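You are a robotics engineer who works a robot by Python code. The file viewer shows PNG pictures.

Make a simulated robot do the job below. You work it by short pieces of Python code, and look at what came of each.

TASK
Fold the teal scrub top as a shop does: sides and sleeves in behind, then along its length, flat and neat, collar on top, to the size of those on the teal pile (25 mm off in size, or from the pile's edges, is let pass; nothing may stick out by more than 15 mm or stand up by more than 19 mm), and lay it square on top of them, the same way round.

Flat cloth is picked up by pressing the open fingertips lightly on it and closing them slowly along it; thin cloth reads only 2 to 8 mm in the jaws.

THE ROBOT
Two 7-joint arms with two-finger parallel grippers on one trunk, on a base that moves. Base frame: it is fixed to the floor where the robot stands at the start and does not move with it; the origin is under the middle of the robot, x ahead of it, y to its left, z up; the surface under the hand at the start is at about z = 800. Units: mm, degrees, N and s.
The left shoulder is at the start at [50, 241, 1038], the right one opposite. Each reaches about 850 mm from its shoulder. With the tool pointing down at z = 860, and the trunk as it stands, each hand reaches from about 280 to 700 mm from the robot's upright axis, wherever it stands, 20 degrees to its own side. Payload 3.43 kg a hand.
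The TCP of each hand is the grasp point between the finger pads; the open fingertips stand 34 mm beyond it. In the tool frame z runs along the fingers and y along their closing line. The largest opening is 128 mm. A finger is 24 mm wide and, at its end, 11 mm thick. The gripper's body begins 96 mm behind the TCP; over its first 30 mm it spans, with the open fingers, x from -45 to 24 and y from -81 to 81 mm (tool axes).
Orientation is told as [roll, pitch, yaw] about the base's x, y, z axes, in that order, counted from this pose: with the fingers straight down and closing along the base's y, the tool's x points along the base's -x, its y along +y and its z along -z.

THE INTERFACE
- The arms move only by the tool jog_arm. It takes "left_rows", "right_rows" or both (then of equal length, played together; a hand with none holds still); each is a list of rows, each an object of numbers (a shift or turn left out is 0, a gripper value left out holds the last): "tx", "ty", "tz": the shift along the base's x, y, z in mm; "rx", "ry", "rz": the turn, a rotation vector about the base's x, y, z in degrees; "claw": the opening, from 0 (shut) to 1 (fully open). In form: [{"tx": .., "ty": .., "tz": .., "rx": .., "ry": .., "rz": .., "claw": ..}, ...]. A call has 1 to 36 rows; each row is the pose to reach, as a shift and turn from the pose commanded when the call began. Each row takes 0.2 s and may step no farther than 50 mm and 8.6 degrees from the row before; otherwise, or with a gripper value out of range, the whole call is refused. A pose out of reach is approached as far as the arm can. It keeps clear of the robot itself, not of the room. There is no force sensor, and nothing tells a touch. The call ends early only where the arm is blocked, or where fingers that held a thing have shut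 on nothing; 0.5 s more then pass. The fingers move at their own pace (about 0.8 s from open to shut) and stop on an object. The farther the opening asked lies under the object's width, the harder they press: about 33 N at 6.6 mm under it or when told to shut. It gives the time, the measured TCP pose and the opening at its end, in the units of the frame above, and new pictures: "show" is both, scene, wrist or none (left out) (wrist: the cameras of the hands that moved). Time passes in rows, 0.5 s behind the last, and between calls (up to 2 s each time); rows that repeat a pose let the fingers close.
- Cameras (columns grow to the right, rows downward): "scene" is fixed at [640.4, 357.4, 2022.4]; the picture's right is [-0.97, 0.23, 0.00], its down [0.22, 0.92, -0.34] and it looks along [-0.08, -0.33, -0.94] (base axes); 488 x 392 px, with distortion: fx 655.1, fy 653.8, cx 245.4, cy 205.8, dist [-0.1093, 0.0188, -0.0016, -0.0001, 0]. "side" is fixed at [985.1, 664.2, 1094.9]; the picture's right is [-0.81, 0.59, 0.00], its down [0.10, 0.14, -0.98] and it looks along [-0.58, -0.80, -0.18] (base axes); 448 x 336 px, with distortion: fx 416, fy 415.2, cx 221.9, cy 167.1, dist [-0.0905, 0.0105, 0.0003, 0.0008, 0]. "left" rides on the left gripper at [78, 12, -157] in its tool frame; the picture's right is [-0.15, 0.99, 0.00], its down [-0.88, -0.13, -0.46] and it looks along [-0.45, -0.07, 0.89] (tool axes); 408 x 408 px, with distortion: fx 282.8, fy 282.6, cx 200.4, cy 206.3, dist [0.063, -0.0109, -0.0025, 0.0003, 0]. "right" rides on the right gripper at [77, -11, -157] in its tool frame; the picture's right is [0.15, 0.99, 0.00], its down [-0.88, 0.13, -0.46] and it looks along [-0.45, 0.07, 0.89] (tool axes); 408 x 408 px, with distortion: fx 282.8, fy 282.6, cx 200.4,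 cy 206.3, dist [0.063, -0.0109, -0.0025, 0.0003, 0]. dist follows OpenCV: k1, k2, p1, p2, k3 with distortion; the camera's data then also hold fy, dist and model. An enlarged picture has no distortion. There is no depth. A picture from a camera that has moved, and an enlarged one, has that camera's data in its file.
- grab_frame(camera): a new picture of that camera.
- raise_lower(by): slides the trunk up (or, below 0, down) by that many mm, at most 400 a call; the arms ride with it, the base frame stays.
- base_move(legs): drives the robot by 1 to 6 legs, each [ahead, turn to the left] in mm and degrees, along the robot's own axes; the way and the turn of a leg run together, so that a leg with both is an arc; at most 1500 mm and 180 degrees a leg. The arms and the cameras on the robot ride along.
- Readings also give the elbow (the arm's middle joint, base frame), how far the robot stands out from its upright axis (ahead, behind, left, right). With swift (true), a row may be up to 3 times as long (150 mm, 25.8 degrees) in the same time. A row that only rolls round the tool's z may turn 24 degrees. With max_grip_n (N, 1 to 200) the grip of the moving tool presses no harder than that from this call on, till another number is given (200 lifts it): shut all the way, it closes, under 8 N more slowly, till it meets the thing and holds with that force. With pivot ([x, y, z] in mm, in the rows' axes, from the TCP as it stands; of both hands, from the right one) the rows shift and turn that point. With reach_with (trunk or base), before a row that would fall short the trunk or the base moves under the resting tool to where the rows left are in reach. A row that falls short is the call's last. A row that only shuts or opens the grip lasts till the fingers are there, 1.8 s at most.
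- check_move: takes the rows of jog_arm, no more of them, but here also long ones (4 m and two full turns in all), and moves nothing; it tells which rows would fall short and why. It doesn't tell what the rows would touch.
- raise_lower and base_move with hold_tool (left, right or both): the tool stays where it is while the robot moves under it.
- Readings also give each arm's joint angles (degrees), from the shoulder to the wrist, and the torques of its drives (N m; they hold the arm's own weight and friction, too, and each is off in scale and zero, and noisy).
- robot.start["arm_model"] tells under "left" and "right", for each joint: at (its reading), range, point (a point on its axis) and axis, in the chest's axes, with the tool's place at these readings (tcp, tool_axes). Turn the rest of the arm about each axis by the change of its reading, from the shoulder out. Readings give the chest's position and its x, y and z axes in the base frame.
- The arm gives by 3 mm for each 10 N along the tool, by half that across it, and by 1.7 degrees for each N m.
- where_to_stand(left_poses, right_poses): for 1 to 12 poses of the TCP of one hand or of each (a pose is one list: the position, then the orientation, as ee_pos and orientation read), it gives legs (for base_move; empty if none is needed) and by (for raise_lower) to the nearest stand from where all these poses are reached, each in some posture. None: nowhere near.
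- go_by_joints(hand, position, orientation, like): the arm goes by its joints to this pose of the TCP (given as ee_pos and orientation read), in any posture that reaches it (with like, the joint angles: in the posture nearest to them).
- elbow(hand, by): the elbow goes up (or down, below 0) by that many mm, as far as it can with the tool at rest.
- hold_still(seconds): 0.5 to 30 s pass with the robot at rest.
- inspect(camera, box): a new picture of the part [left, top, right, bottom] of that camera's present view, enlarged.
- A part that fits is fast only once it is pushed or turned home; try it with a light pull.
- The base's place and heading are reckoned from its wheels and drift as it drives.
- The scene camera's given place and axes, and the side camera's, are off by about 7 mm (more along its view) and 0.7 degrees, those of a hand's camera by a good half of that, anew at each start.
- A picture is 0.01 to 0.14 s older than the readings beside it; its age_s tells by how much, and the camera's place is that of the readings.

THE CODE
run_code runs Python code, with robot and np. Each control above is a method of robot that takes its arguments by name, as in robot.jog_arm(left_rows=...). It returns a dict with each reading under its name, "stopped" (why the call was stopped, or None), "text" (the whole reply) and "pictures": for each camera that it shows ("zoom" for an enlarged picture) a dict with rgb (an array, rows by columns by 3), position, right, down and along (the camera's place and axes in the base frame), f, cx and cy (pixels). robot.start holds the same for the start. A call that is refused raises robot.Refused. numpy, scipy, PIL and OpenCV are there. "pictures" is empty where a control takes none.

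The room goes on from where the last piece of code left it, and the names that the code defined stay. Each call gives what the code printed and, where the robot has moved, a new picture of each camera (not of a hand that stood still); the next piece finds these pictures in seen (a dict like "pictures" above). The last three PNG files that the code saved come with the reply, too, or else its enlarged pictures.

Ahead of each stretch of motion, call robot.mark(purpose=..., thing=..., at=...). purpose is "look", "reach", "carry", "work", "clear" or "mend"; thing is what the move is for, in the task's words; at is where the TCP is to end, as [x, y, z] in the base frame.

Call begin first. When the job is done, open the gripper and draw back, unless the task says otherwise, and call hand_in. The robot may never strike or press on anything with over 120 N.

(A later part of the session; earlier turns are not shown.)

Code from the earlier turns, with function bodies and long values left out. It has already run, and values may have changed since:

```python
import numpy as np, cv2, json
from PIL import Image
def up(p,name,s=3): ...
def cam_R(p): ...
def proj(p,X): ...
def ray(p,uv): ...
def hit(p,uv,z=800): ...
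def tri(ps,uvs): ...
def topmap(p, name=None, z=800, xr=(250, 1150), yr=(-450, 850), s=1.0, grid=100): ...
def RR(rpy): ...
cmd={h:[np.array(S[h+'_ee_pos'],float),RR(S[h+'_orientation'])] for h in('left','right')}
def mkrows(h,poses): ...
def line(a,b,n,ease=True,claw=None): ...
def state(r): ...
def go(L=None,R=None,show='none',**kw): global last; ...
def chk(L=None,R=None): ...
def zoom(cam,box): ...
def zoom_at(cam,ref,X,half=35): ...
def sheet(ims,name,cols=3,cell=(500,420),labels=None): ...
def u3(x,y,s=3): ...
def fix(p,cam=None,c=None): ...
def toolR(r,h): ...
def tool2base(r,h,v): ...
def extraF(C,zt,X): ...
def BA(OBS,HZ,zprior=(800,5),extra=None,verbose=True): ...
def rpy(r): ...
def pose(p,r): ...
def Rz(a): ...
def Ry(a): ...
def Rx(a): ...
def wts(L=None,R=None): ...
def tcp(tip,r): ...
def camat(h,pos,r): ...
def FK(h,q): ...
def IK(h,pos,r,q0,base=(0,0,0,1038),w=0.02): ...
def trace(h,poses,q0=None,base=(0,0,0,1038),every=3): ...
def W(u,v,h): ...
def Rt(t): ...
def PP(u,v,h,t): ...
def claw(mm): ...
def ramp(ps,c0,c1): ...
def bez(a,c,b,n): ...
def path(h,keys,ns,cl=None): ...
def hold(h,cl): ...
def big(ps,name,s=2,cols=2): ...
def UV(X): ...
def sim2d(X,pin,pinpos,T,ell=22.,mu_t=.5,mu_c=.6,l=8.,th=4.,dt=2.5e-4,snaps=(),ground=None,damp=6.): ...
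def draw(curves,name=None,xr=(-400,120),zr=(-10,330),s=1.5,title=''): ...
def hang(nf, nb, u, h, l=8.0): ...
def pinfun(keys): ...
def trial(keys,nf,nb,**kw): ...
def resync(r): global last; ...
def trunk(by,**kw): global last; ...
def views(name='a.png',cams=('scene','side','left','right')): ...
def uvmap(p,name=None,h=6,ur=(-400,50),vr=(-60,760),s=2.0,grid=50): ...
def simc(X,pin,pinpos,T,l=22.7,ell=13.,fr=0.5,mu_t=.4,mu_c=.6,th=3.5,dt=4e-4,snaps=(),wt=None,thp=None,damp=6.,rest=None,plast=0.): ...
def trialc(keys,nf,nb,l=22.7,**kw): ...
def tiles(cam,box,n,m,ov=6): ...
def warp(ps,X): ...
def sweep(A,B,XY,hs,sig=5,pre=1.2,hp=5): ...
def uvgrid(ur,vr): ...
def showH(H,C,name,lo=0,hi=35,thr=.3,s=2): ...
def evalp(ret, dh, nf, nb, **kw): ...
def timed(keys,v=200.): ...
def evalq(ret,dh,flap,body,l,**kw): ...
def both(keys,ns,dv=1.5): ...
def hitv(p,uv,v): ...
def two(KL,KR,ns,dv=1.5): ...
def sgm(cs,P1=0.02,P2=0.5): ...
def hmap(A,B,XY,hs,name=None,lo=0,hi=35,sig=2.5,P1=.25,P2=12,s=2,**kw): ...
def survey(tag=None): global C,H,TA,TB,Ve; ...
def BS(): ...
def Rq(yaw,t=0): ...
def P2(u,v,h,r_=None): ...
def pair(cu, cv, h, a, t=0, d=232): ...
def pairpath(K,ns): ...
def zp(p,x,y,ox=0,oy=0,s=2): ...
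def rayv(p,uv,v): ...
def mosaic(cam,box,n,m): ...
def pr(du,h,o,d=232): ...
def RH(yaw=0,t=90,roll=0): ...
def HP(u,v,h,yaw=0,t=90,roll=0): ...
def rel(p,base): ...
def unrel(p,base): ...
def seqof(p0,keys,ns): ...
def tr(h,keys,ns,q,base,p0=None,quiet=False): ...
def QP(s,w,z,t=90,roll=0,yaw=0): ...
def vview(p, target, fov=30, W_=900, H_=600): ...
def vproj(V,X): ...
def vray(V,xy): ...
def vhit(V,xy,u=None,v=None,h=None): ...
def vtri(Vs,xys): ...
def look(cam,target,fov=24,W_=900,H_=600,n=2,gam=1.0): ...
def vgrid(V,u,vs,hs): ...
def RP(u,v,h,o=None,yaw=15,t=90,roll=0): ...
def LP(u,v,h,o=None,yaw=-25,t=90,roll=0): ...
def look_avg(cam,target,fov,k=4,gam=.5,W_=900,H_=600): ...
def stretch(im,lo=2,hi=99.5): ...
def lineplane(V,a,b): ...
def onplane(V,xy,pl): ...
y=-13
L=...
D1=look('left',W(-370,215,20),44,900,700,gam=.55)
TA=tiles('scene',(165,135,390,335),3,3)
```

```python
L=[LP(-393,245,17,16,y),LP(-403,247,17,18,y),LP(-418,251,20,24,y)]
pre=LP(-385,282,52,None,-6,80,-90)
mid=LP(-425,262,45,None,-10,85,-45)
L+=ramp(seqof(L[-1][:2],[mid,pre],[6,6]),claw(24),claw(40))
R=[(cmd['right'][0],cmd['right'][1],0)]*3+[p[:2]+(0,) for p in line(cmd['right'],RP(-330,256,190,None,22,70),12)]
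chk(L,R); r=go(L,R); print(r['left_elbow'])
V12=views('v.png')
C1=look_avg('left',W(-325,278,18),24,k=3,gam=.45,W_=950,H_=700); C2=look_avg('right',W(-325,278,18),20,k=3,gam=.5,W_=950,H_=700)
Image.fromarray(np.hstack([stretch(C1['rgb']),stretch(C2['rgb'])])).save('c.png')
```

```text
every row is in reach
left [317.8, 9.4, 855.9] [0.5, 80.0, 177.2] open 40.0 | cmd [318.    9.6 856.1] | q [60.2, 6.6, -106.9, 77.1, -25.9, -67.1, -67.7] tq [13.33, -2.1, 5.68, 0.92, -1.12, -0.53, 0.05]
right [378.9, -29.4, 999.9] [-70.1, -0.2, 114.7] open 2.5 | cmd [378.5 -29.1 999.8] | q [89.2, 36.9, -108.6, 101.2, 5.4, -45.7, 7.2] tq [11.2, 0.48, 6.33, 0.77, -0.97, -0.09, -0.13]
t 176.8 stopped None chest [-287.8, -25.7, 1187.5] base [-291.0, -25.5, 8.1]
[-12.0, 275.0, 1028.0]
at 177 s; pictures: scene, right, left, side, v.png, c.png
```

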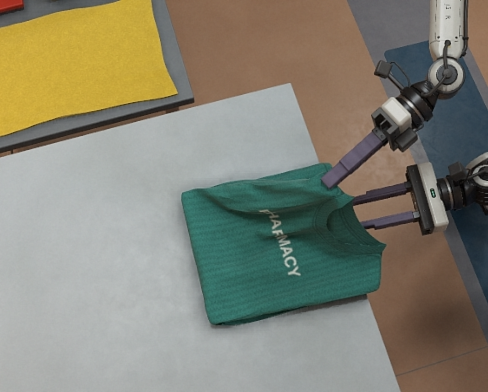

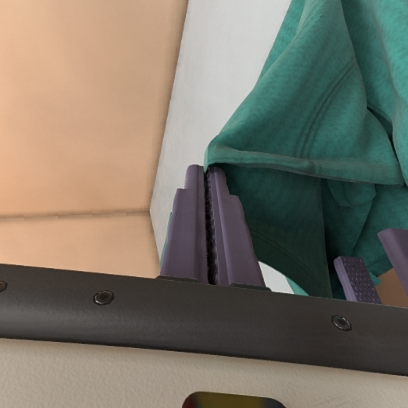

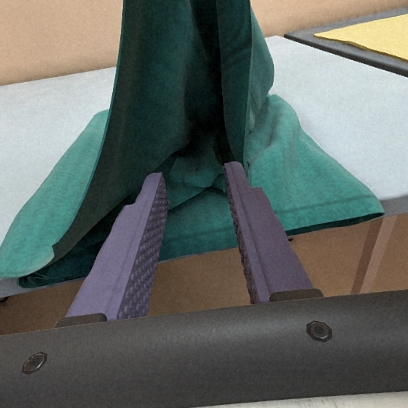

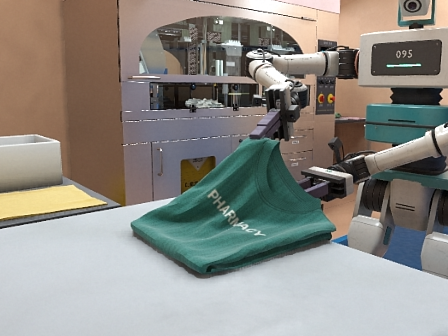

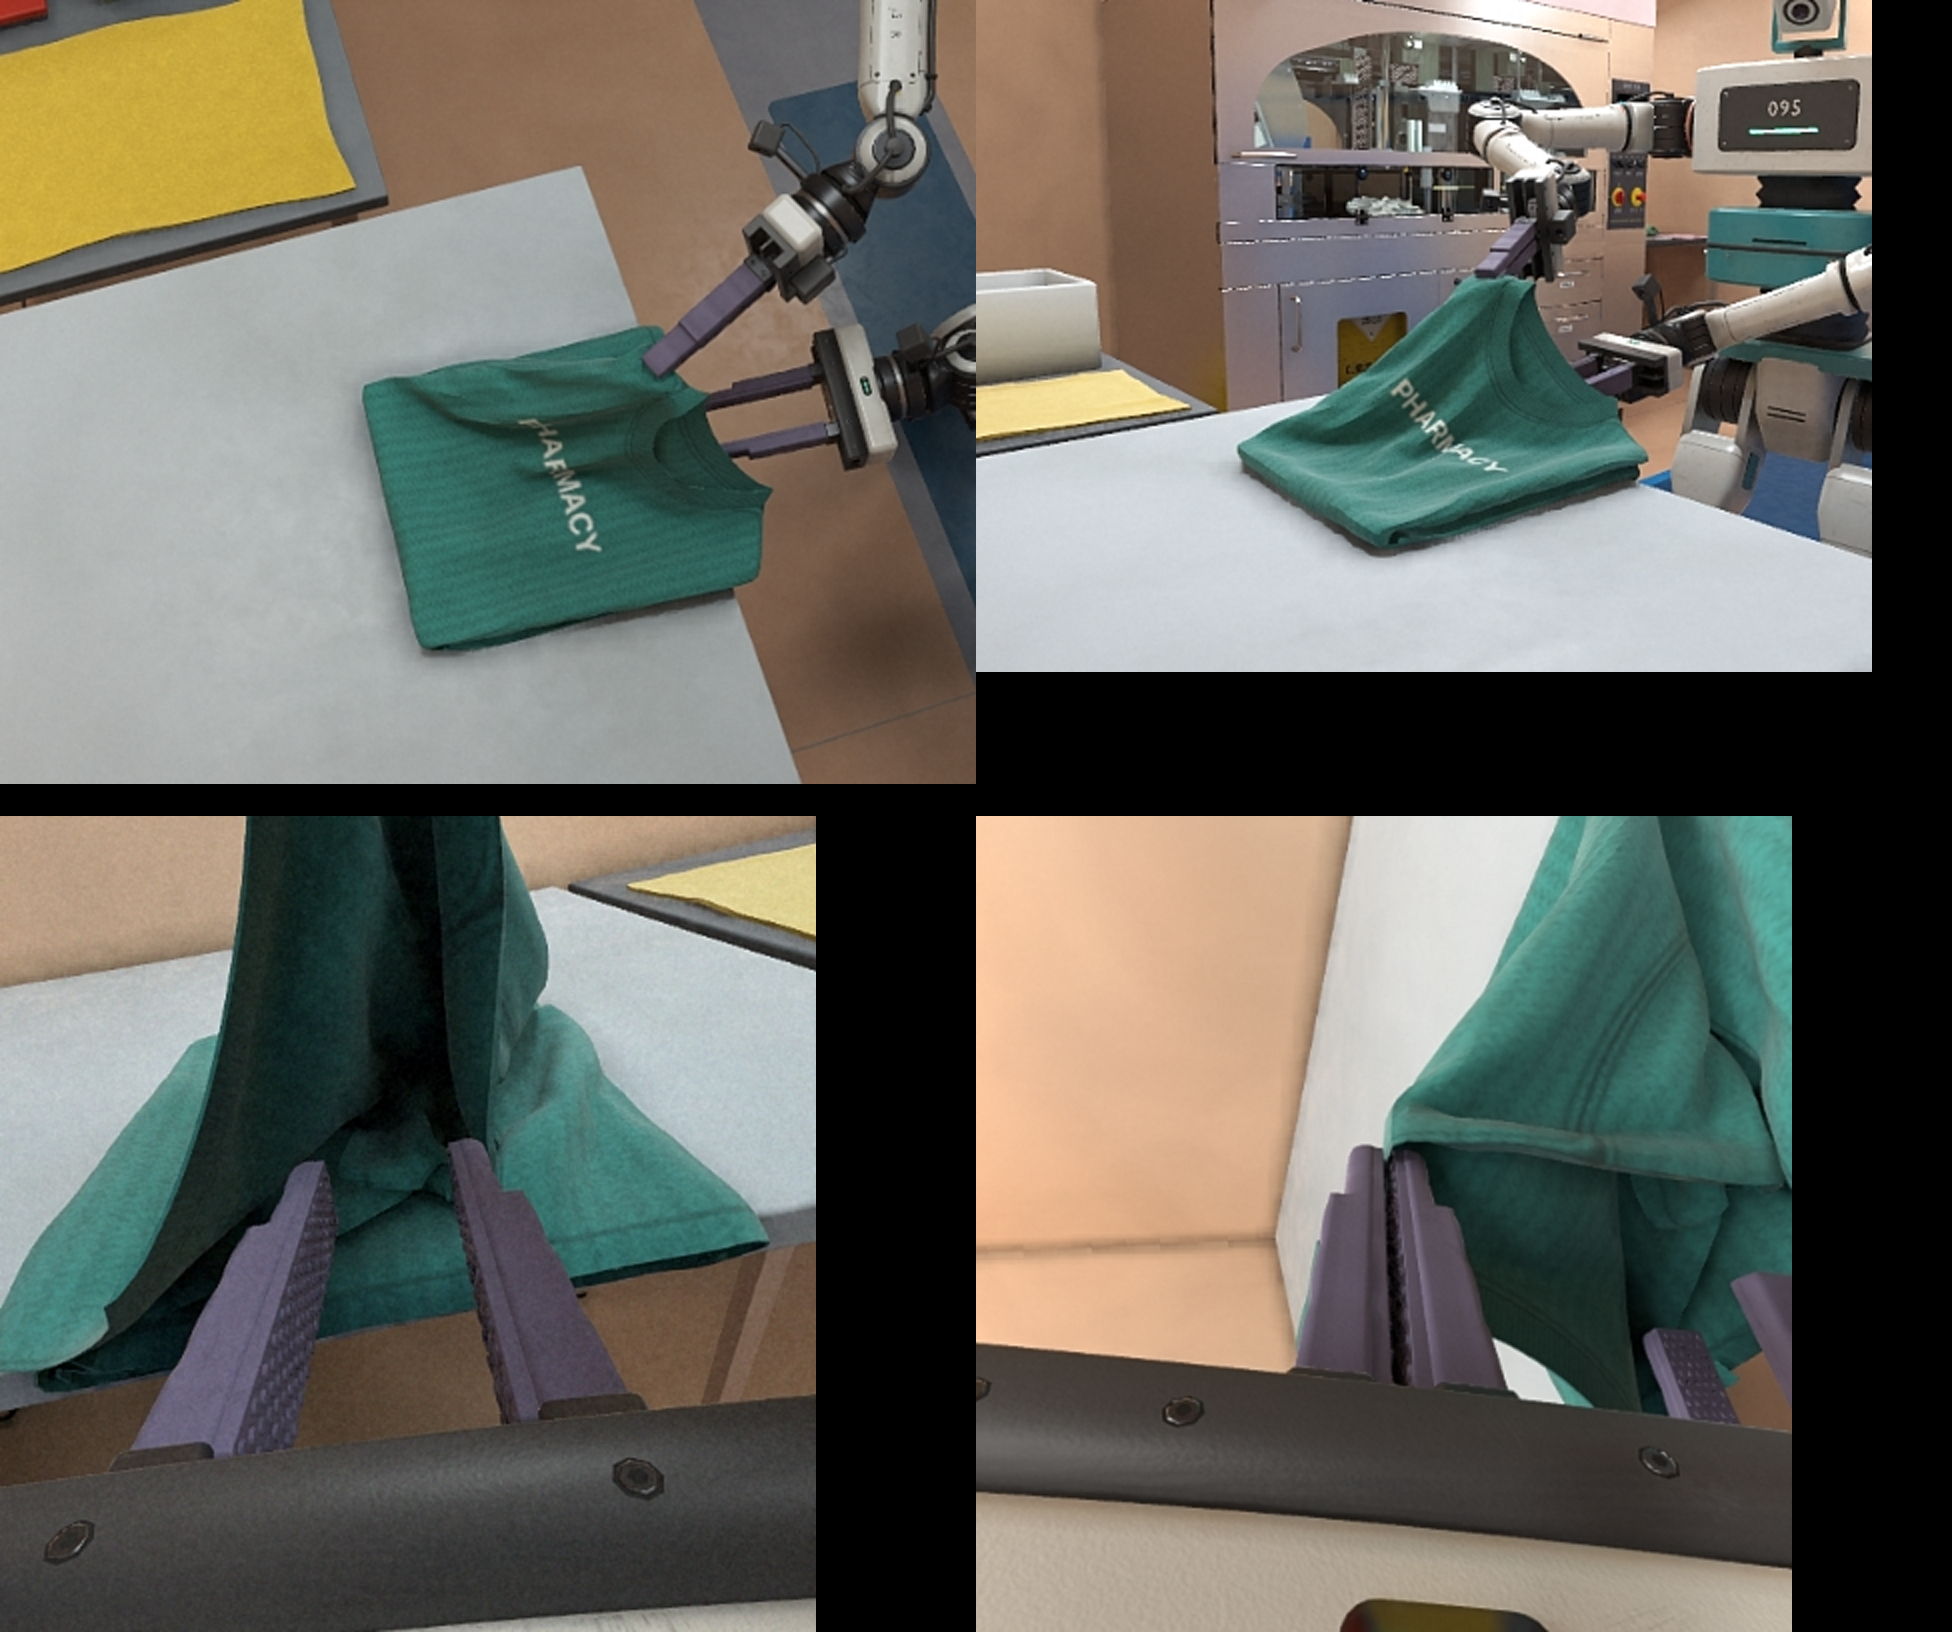

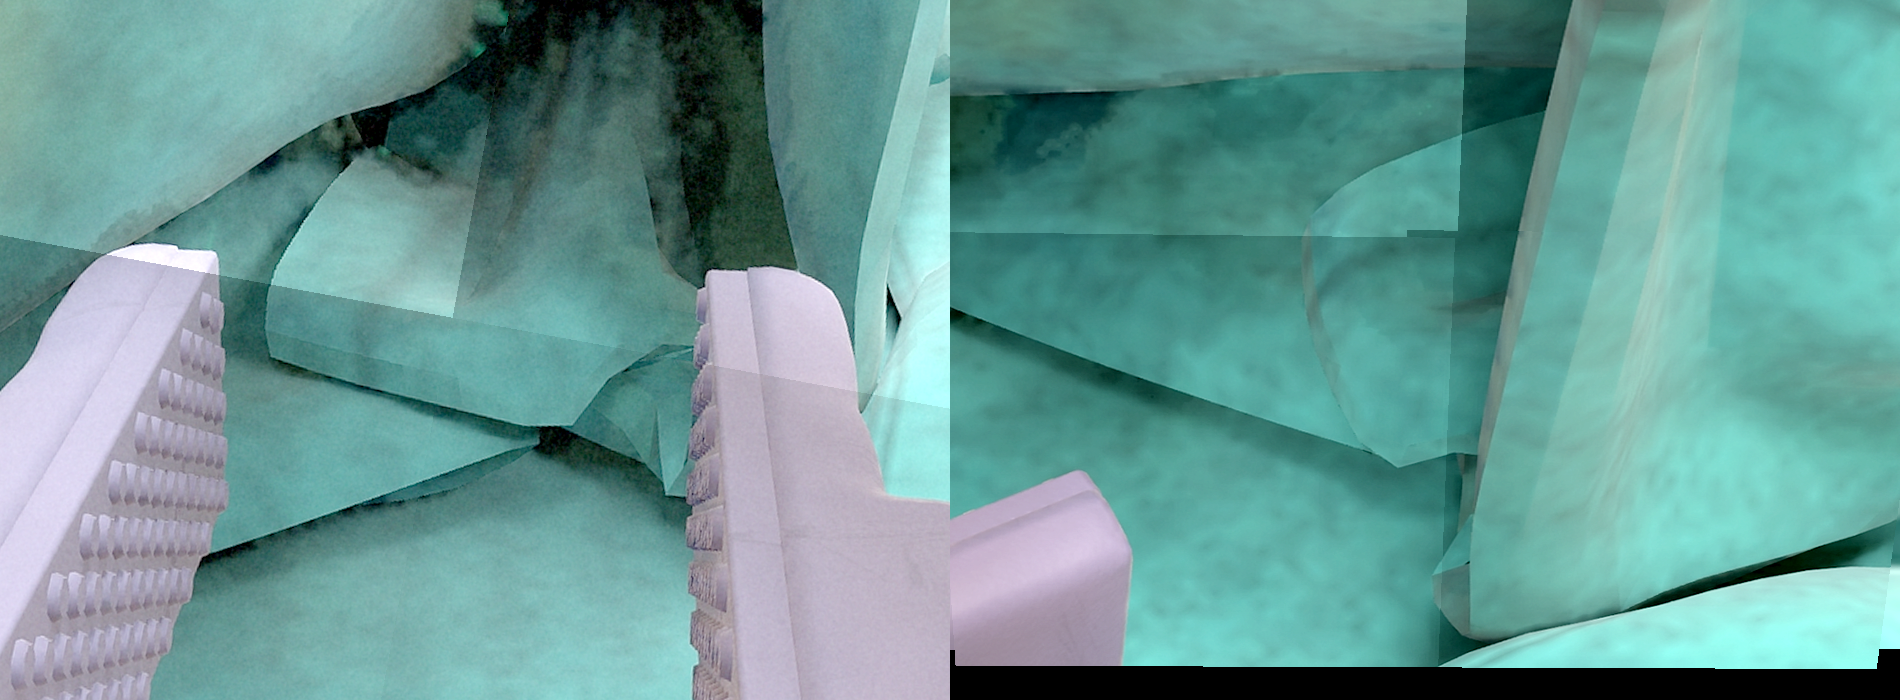

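```python
def curve_match(Va,pa,Vb,poly):
    poly=np.array(poly,float); best=None
    for i in range(len(poly)-1):
        for s in np.linspace(0,1,30):
            q=poly[i]*(1-s)+poly[i+1]*s; X,e=vtri([Va,Vb],[pa,q]); 
            if best is None or e[0]<best[1]: best=(X,e[0],q.round())
    return best
edge2=[(447,467),(405,440),(380,380),(360,310),(352,245),(365,205),(420,165),(500,137),(590,113)]
print('P1',vtri([C1,C2],[(573,425),(447,467)]))
for p in[(420,402),(272,358),(268,290),(300,225),(360,148)]: print(p,curve_match(C1,p,C2,edge2))
ls2=[(0,310),(150,360),(300,412),(410,447)]
for p in[(538,440),(400,483),(210,553)]: print('Lsleeve',p,curve_match(C1,p,C2,ls2))
tb=[(0,95),(200,85),(400,72),(600,67)]
for p in[(250,170),(340,115),(450,75)]: print('T',p,curve_match(C1,p,C2,tb))
TLs=tiles('left',(150,140,250,220),2,2); TRs=tiles('right',(310,150,408,260),2,2)
XY=uvgrid((-370,-270),(230,340)); H,C=hmap(TLs,TRs,XY,np.arange(2,45,.5),'a.png',lo=5,hi=35,sig=3,P1=.3,P2=15,s=6)
```

```text
P1 (array([-338.5,  267.5,   16.4]), [0.2, 0.2])
(420, 402) (array([-335.1,  284.5,   17.4]), 0.1, array([376., 366.]))
(272, 358) (array([-324.5,  301.8,   17. ]), 0.0, array([352., 244.]))
(268, 290) (array([-317.5,  302.3,   22.1]), 0.0, array([392., 186.]))
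(300, 225) (array([-304.8,  299. ,   23.9]), 0.0, array([486., 142.]))
(360, 148) (array([-297.9,  291.1,   30.4]), 0.6, array([571., 118.]))
Lsleeve (538, 440) (array([-340.3,  272. ,   16.3]), 0.9, array([410., 447.]))
Lsleeve (400, 483) (array([-343.4,  286.9,   12.1]), 0.0, array([311., 416.]))
Lsleeve (210, 553) (array([-350.1,  307.8,    7.9]), 0.1, array([166., 365.]))
T (250, 170) (array([-302.4,  304.9,   30.4]), 0.0, array([469.,  70.]))
T (340, 115) (array([-295.1,  294. ,   34.2]), 0.0, array([572.,  68.]))
T (450, 75) (array([-301.8,  281.8,   44.4]), 2.2, array([600.,  67.]))
at 177 s; pictures: a.png
```

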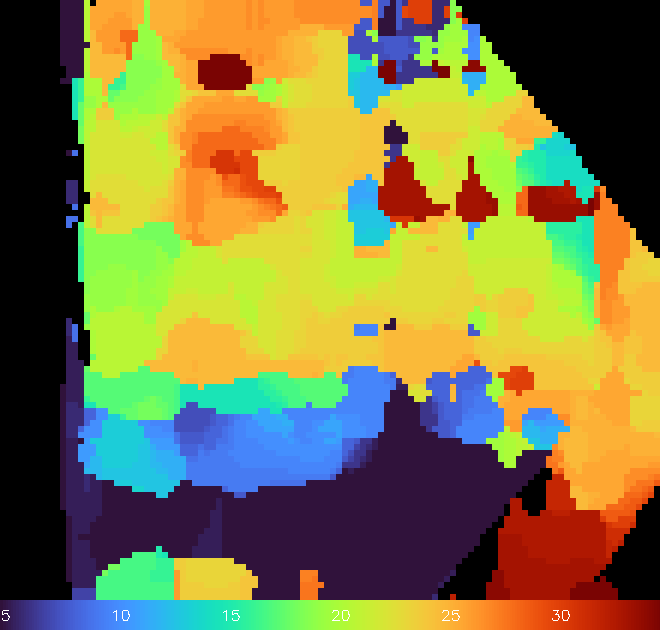

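```python
robot.mark(purpose='mend',thing='teal scrub top, right sleeve cuff',at=[float(x) for x in LP(-311,285,31.5,None,-6,84,-90)[0]])
def CP(u,v,h,o): return LP(u,v,h,o,-6,84,-90)
L=[CP(-368,284,48,48),CP(-348,285,43,48),CP(-330,285,40,48),CP(-318,285,39,48),CP(-312,285,38,48),CP(-311,285,34,48),CP(-311,285,31.5,48)]
chk(L,None); r=go(L,None)
C1=look_avg('left',W(-320,282,22),26,k=2,gam=.45,W_=950,H_=700); C2=look_avg('right',W(-325,278,22),22,k=2,gam=.5,W_=950,H_=700)
Image.fromarray(np.hstack([stretch(C1['rgb'],hi=80),stretch(C2['rgb'],hi=90)])).save('c.png')
```

```text
every row is in reach
left [391.4, 16.5, 832.8] [-1.8, 84.0, 175.0] open 47.9 | cmd [391.4  16.1 833.2] | q [57.7, -3.6, -107.0, 47.4, -34.9, -52.5, -55.0] tq [14.18, -3.67, 3.94, -0.28, -0.81, -0.84, 0.0]
right [378.8, -29.3, 999.4] [-70.1, -0.3, 114.7] open 2.5 | cmd [378.5 -29.1 999.8] | q [89.1, 36.8, -108.6, 101.1, 5.4, -45.8, 7.2] tq [10.47, 0.71, 6.46, 0.68, -1.13, -0.24, -0.08]
t 178.8 stopped None chest [-287.8, -25.9, 1187.5] base [-291.0, -25.5, 8.1]
at 180 s; pictures: scene, left, side, c.png
```

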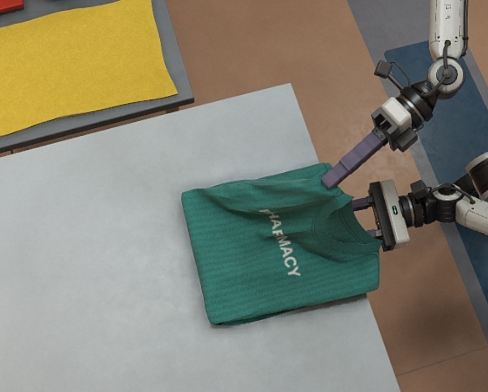

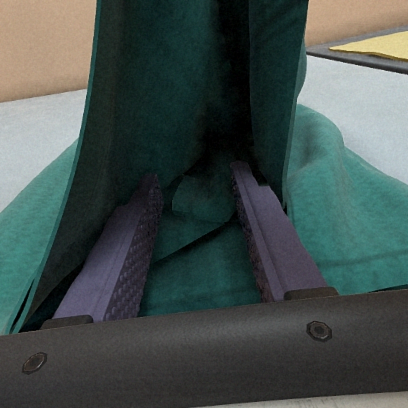

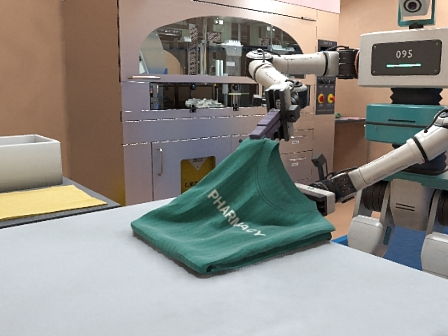

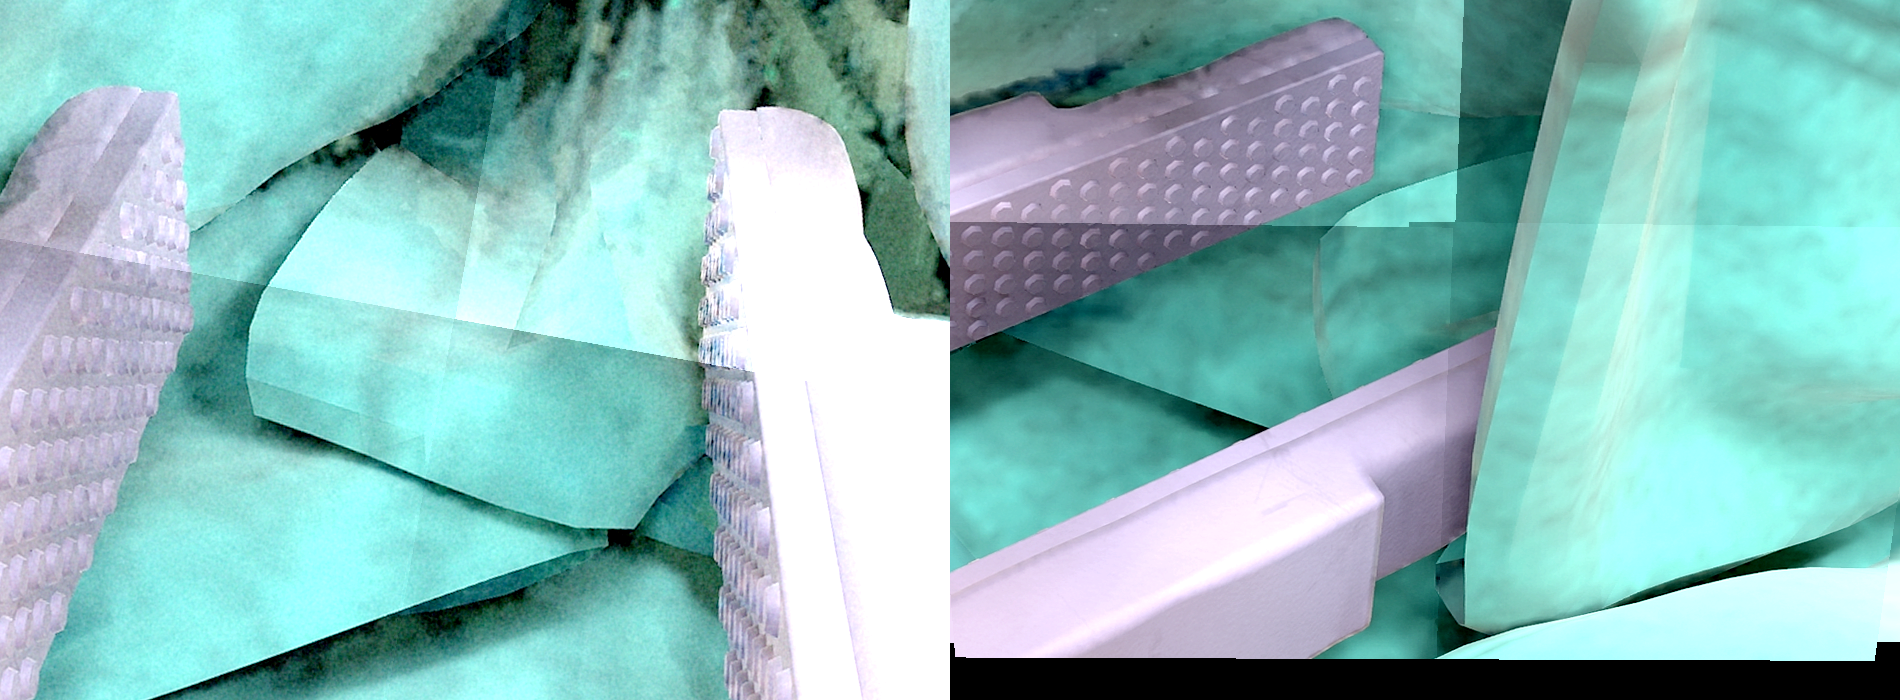

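```python
edge2=[(385,395),(368,330),(363,262),(375,232),(400,210),(445,187),(510,168),(580,152)]
for p in[(255,415),(247,340),(262,295),(330,195),(375,150)]: print(p,curve_match(C1,p,C2,edge2))
print('finger top',vtri([C1,C2],[(178,93),(432,52)]),'bottom',curve_match(C2,(424,182),C1,[(185,200),(192,300),(175,380)]))
ls2=[(60,335),(200,388),(315,425)]
for p in[(560,552),(400,612),(250,665)]: print('Lsleeve',p,curve_match(C1,p,C2,ls2))
```

```text
(255, 415) (array([-324.2,  302.2,   18.1]), 0.0, array([363., 264.]))
(247, 340) (array([-318.9,  302.9,   22.8]), 0.0, array([389., 220.]))
(262, 295) (array([-313.3,  301.8,   24.3]), 0.0, array([425., 197.]))
(330, 195) (array([-292.1,  295.8,   23.4]), 0.2, array([568., 155.]))
(375, 150) (array([-295.2,  290.9,   29.8]), 0.4, array([578., 153.]))
finger top (array([-305.6,  309. ,   41.6]), [0.0, 0.0]) bottom (array([-306.6,  310.1,   16.4]), 0.0, array([186., 330.]))
Lsleeve (560, 552) (array([-352. ,  277.7,   25.4]), 2.1, array([315., 425.]))
Lsleeve (400, 612) (array([-343.5,  289.3,   10.7]), 0.1, array([315., 425.]))
Lsleeve (250, 665) (array([-348.8,  301.7,    9.6]), 0.0, array([228., 397.]))
at 180 s; pictures: none, as the robot has not moved
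```

```python
os=[42,37,32,27,22,17,12,7,0,0,0,0]; oc=[48,44,39,34,29,24,19,14,9,6,5,5]
L=[CP(-311-0.05*(48-c),261+c/2,32.3+ (0.8 if i>3 else 0),o) for i,(o,c) in enumerate(zip(os,oc))]
r=go(L,None)
C1=look_avg('left',W(-320,275,25),26,k=2,gam=.45,W_=950,H_=700); C2=look_avg('right',W(-325,278,22),22,k=2,gam=.5,W_=950,H_=700)
Image.fromarray(np.hstack([stretch(C1['rgb'],hi=85),stretch(C2['rgb'],hi=90)])).save('c.png')
```

```text
left [389.8, -6.0, 834.9] [-1.6, 84.0, 175.1] open 6.5 | cmd [390.3  -5.5 834.8] | q [57.0, -7.2, -106.4, 44.4, -34.5, -52.5, -56.0] tq [13.58, -3.54, 3.78, -0.07, -0.71, -0.87, -0.06]
right [378.8, -29.3, 999.4] [-70.1, -0.3, 114.7] open 2.5 | cmd [378.5 -29.1 999.8] | q [89.1, 36.8, -108.6, 101.1, 5.4, -45.7, 7.3] tq [10.38, 0.45, 6.26, 0.81, -1.13, -0.24, -0.11]
t 182.7 stopped None chest [-287.8, -25.9, 1187.5] base [-291.0, -25.5, 8.1]
at 183 s; pictures: scene, left, side, c.png
```

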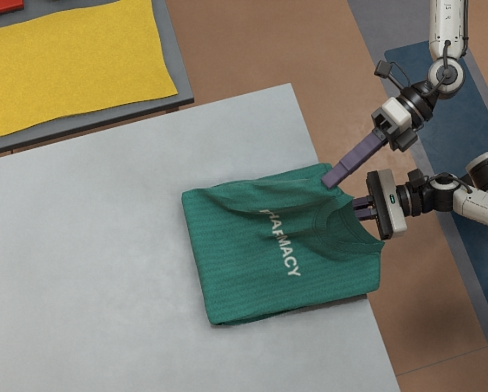

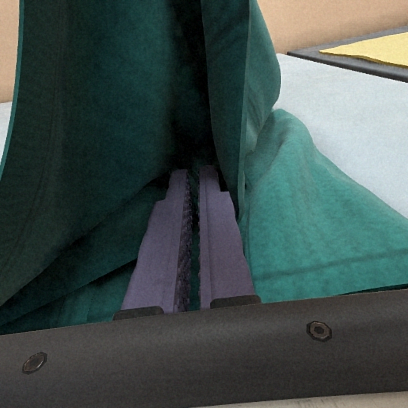

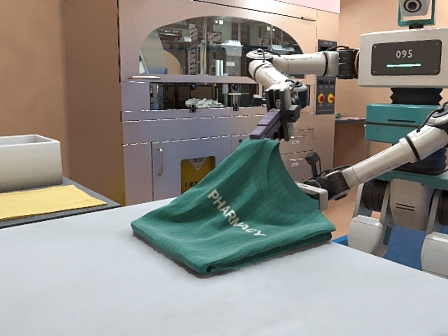

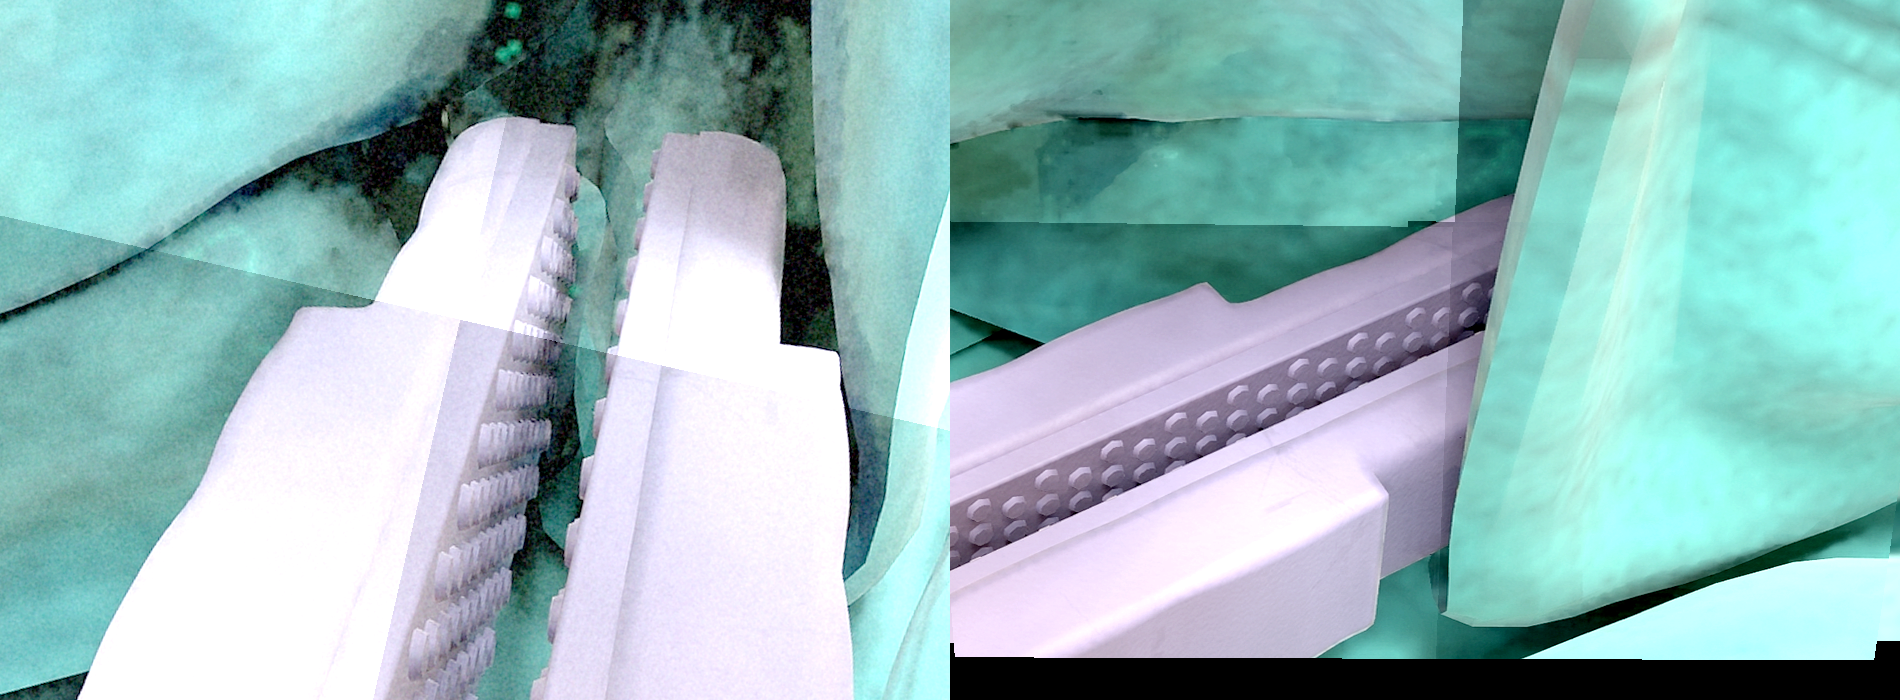

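```python
L=[p[:2]+(0,) for p in seqof(cmd['left'],[LP(-314,268,50,None,-6,84,-85),LP(-314,292,56,None,-9,86,-48)],[3,6])]
chk(L,None); r=go(L,None)
C1=look_avg('left',W(-320,285,30),40,k=2,gam=.5,W_=950,H_=700); C2=look_avg('right',W(-325,280,30),30,k=2,gam=.55,W_=950,H_=700)
Image.fromarray(np.hstack([stretch(C1['rgb'],hi=90),stretch(C2['rgb'],hi=95)])).save('c.png')
```

```text
every row is in reach
left [387.9, 24.7, 856.3] [83.8, 48.0, -101.2] open 6.1 | cmd [388.1  24.7 856.5] | q [55.5, 3.3, -97.4, 56.5, -43.3, -49.4, -18.1] tq [13.93, -2.93, 4.63, 1.23, -0.88, -0.89, -0.09]
right [378.9, -29.4, 999.5] [-70.1, -0.3, 114.7] open 2.5 | cmd [378.5 -29.1 999.8] | q [89.1, 36.8, -108.6, 101.1, 5.4, -45.7, 7.3] tq [10.47, -0.03, 6.44, 0.65, -1.08, -0.31, -0.1]
t 185.1 stopped None chest [-287.8, -25.9, 1187.6] base [-291.0, -25.5, 8.1]
at 185 s; pictures: scene, left, side, c.png
```

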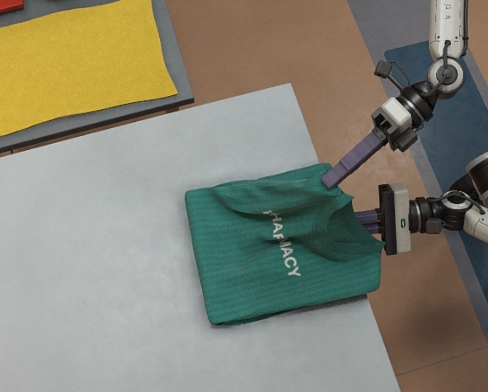

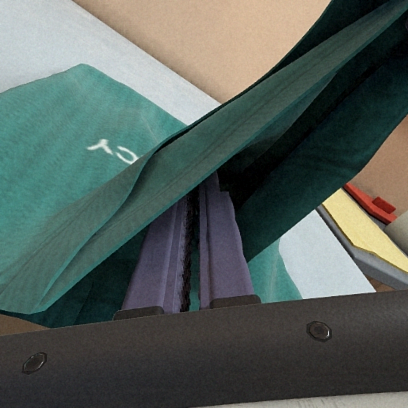

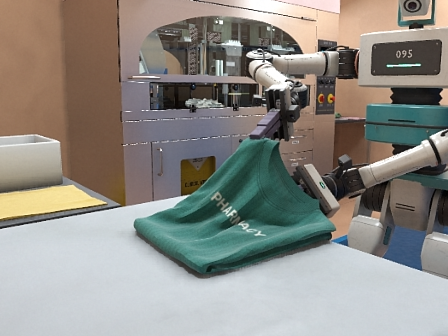

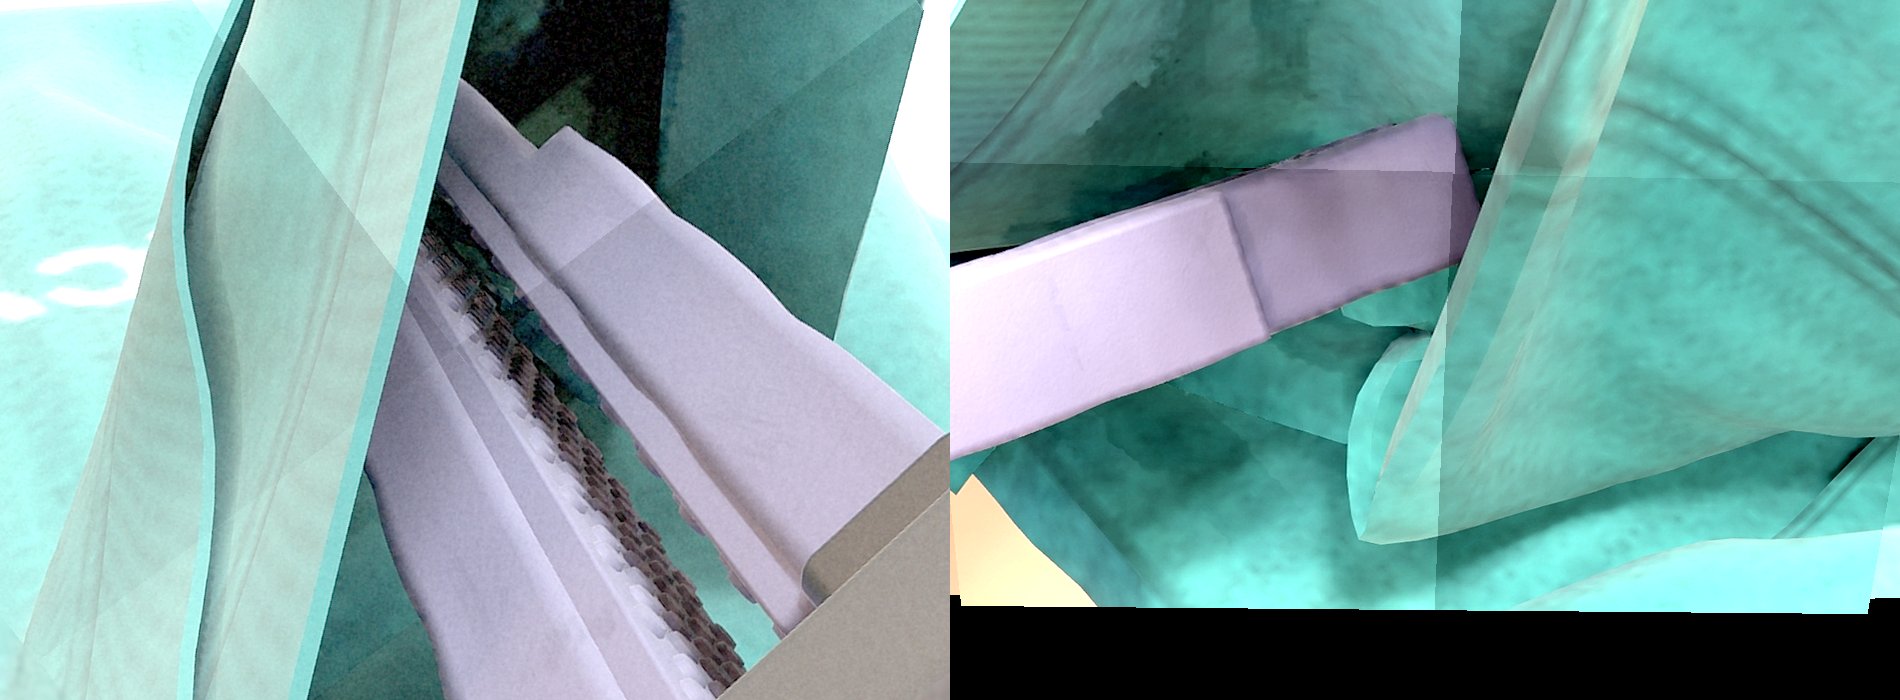

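```python
L=[p[:2]+(0,) for p in seqof(cmd['left'],[LP(-302,320,45,None,-14,88,-22),LP(-289,347,37,None,-19,90,-4)],[5,5])]
chk(L,None); r=go(L,None); print(r['left_elbow'])
V13=views('v.png')
C2=look_avg('right',W(-325,285,30),36,k=2,gam=.55,W_=950,H_=700)
Image.fromarray(np.hstack([look('side',W(-330,330,50),22,950,700)['rgb'],stretch(C2['rgb'],hi=95)])).save('c.png')
```

```text
every row is in reach
left [410.9, 86.0, 835.2] [89.9, 3.9, -106.4] open 5.8 | cmd [411.6  86.6 835.2] | q [53.8, 8.1, -96.0, 43.6, -77.7, -37.0, 59.8] tq [14.64, -0.45, 4.01, -0.54, -0.18, -1.14, 0.03]
right [378.8, -29.0, 999.1] [-70.0, -0.3, 114.8] open 2.5 | cmd [378.5 -29.1 999.8] | q [89.1, 36.7, -108.6, 101.1, 5.5, -45.7, 7.2] tq [10.83, 0.74, 6.81, 0.6, -1.26, -0.48, -0.08]
t 187.8 stopped None chest [-287.9, -25.9, 1187.6] base [-291.0, -25.5, 8.1]
[-30.0, 280.0, 1003.0]
at 191 s; pictures: scene, left, side, v.png, c.png
```

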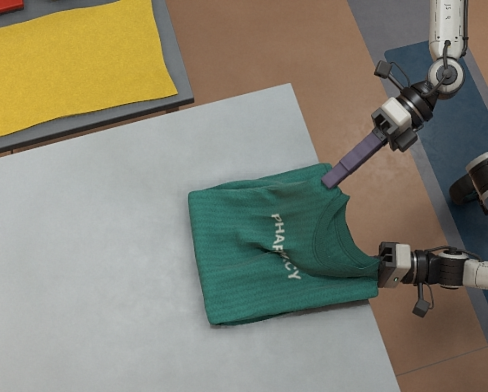

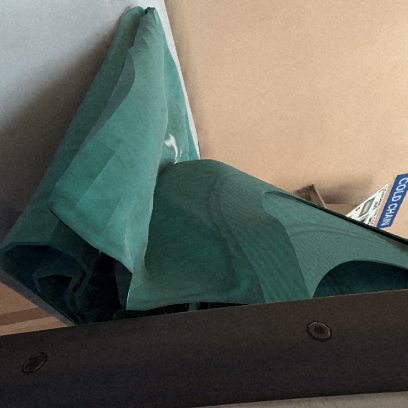

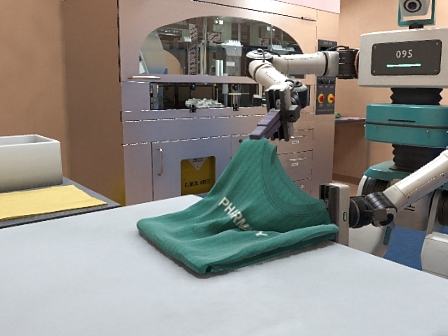

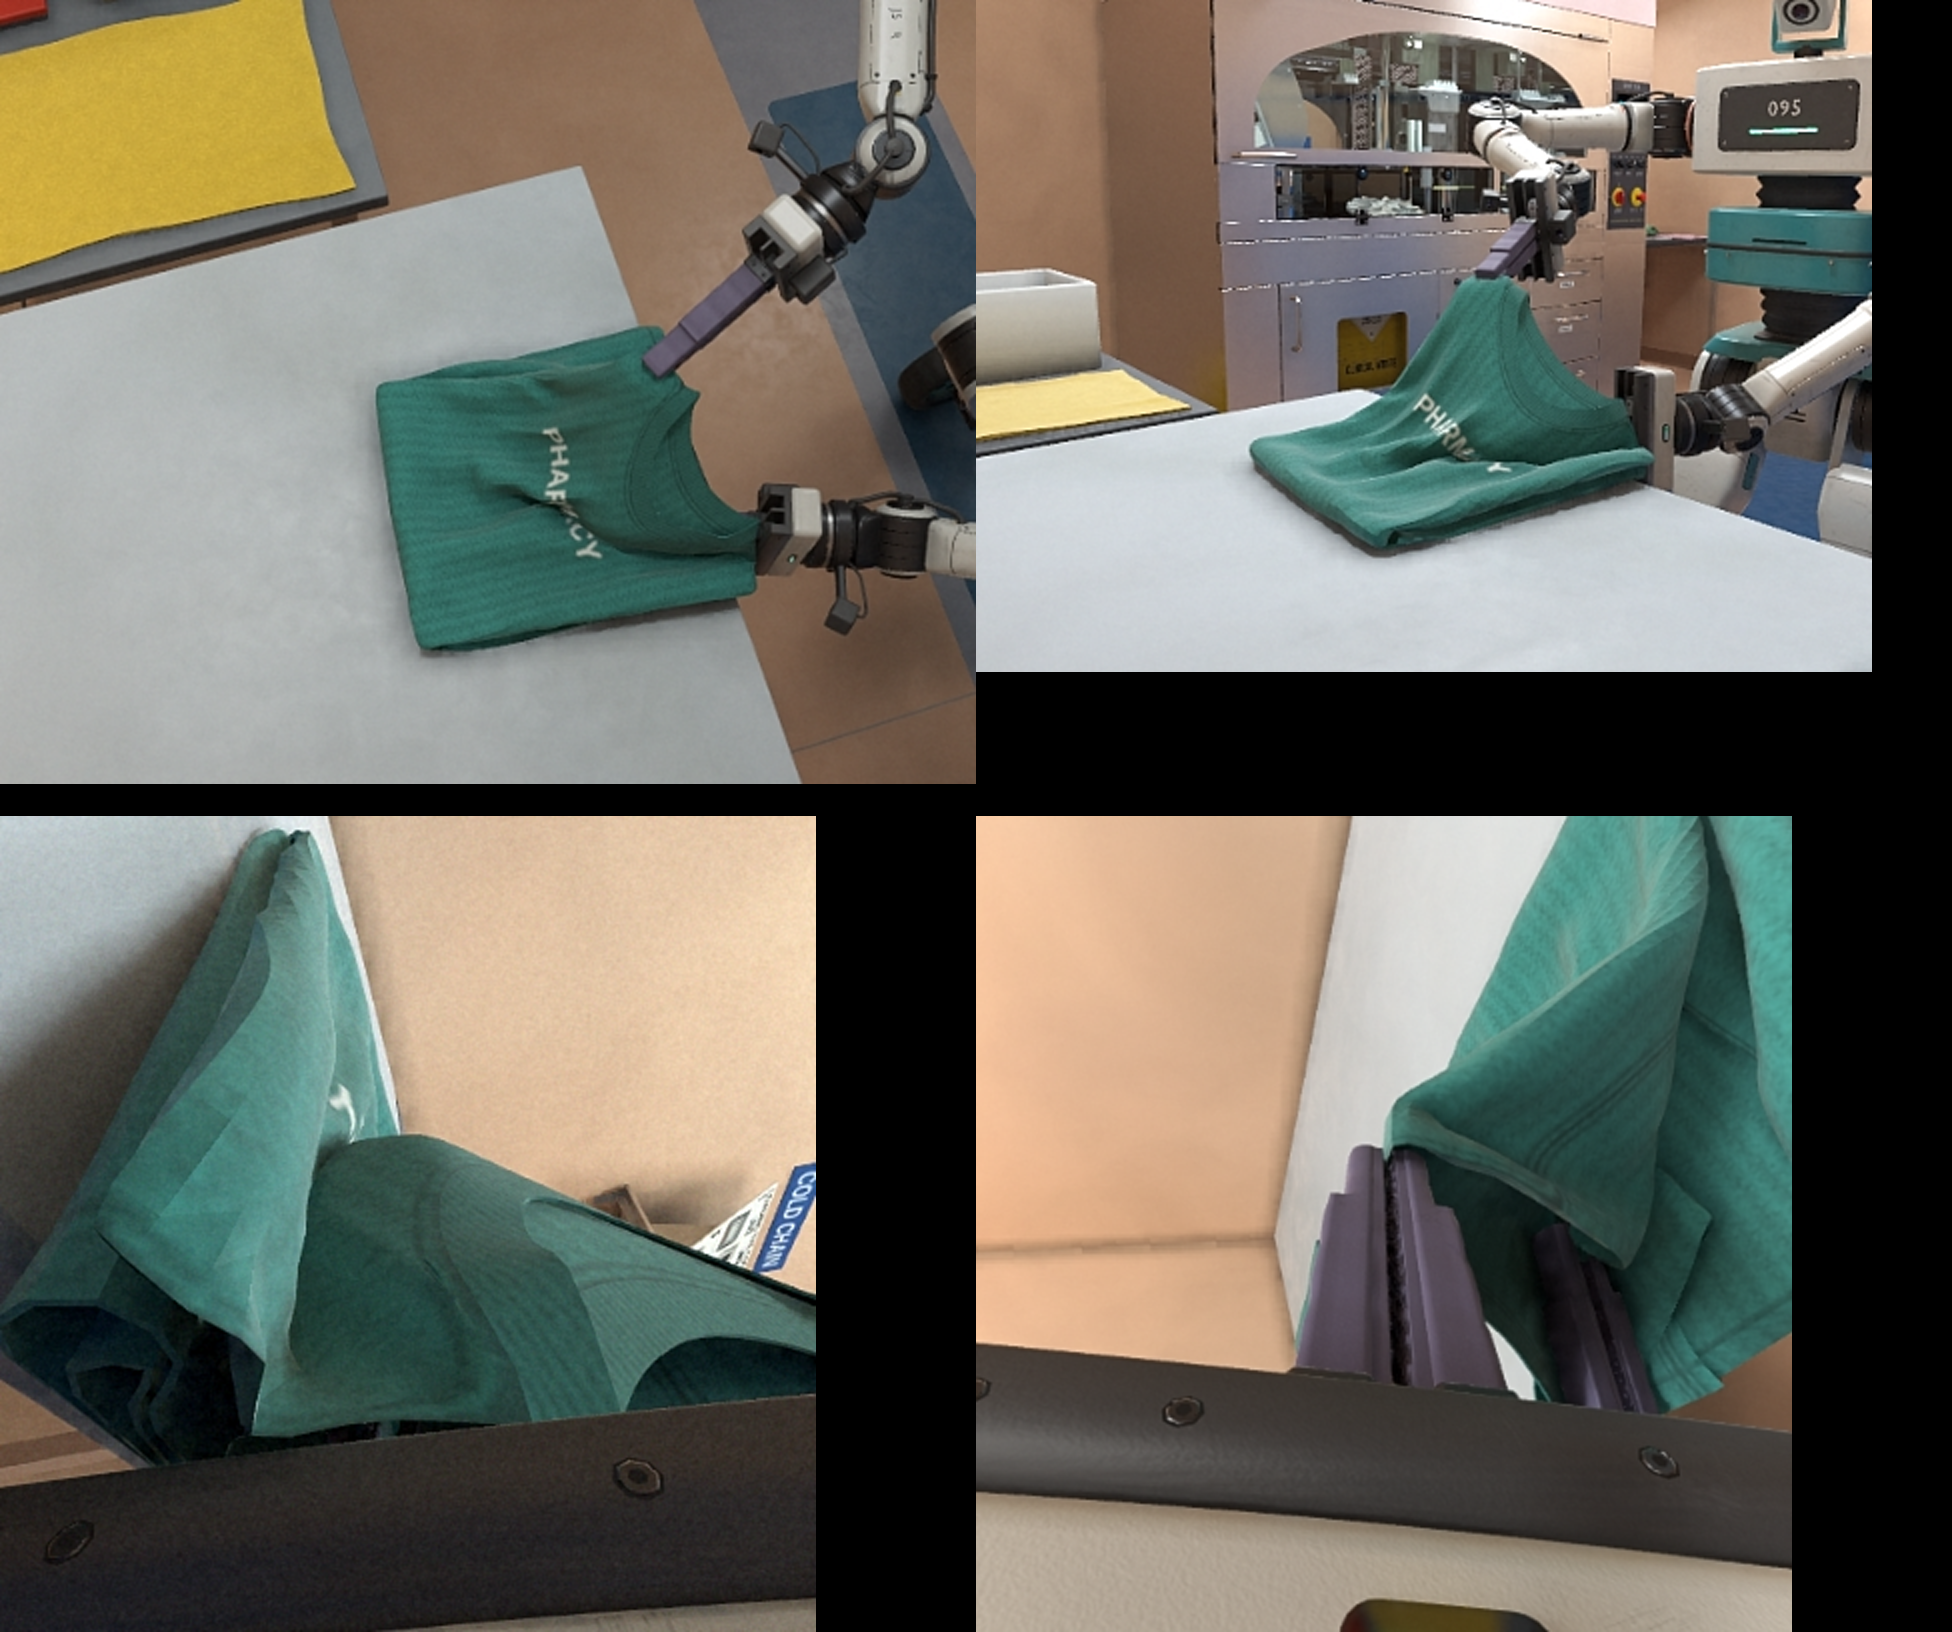

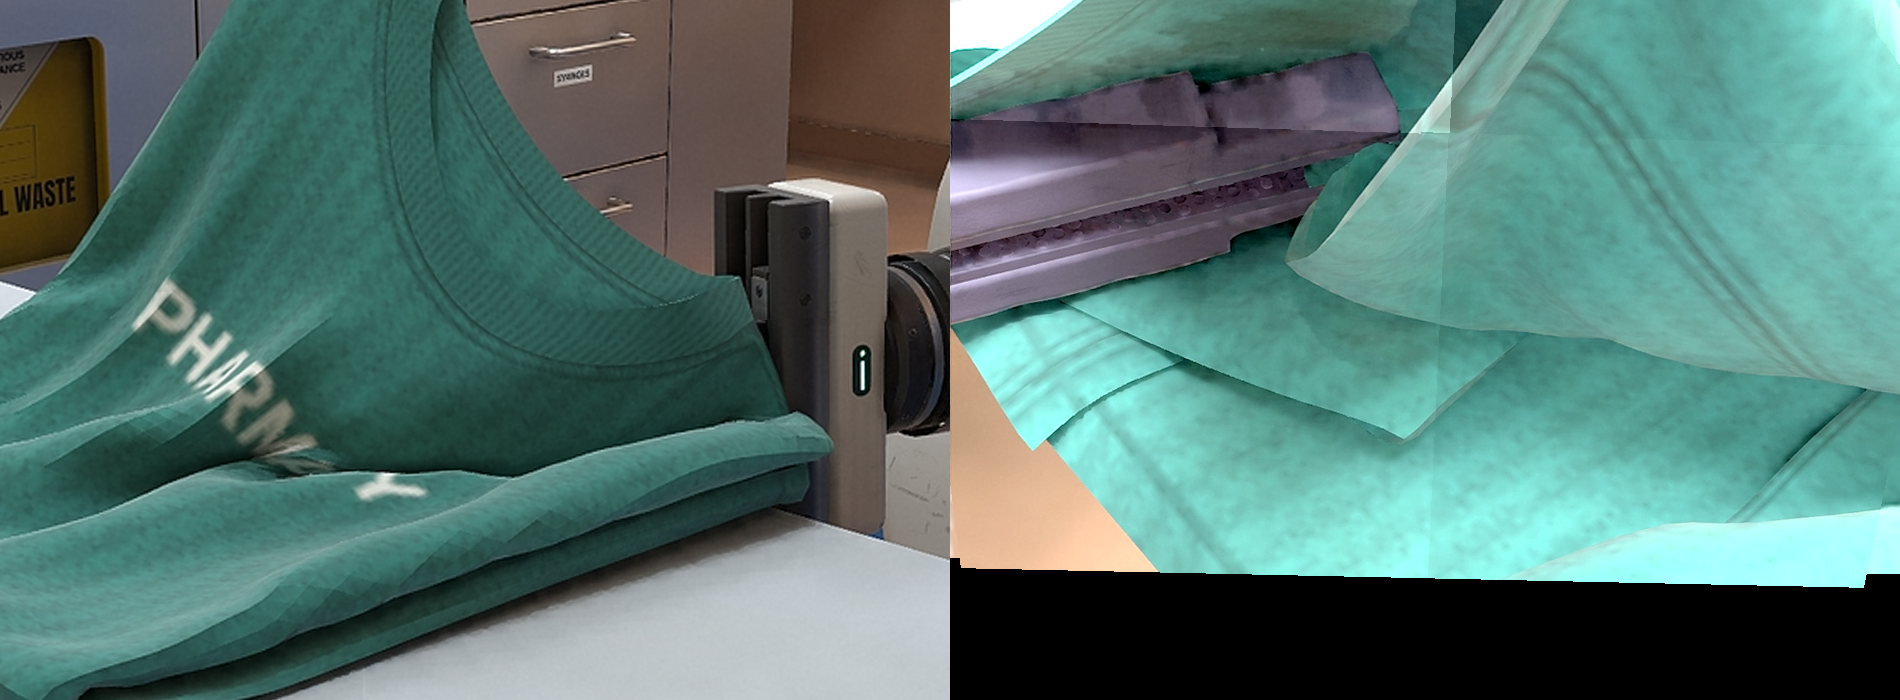

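```python
TA=tiles('scene',(165,135,400,335),3,3); uvmap(TA,'b.png',h=15,ur=(-450,-60),vr=(80,450),s=2.4,grid=20)
```

```text
at 191 s; pictures: b.png
```

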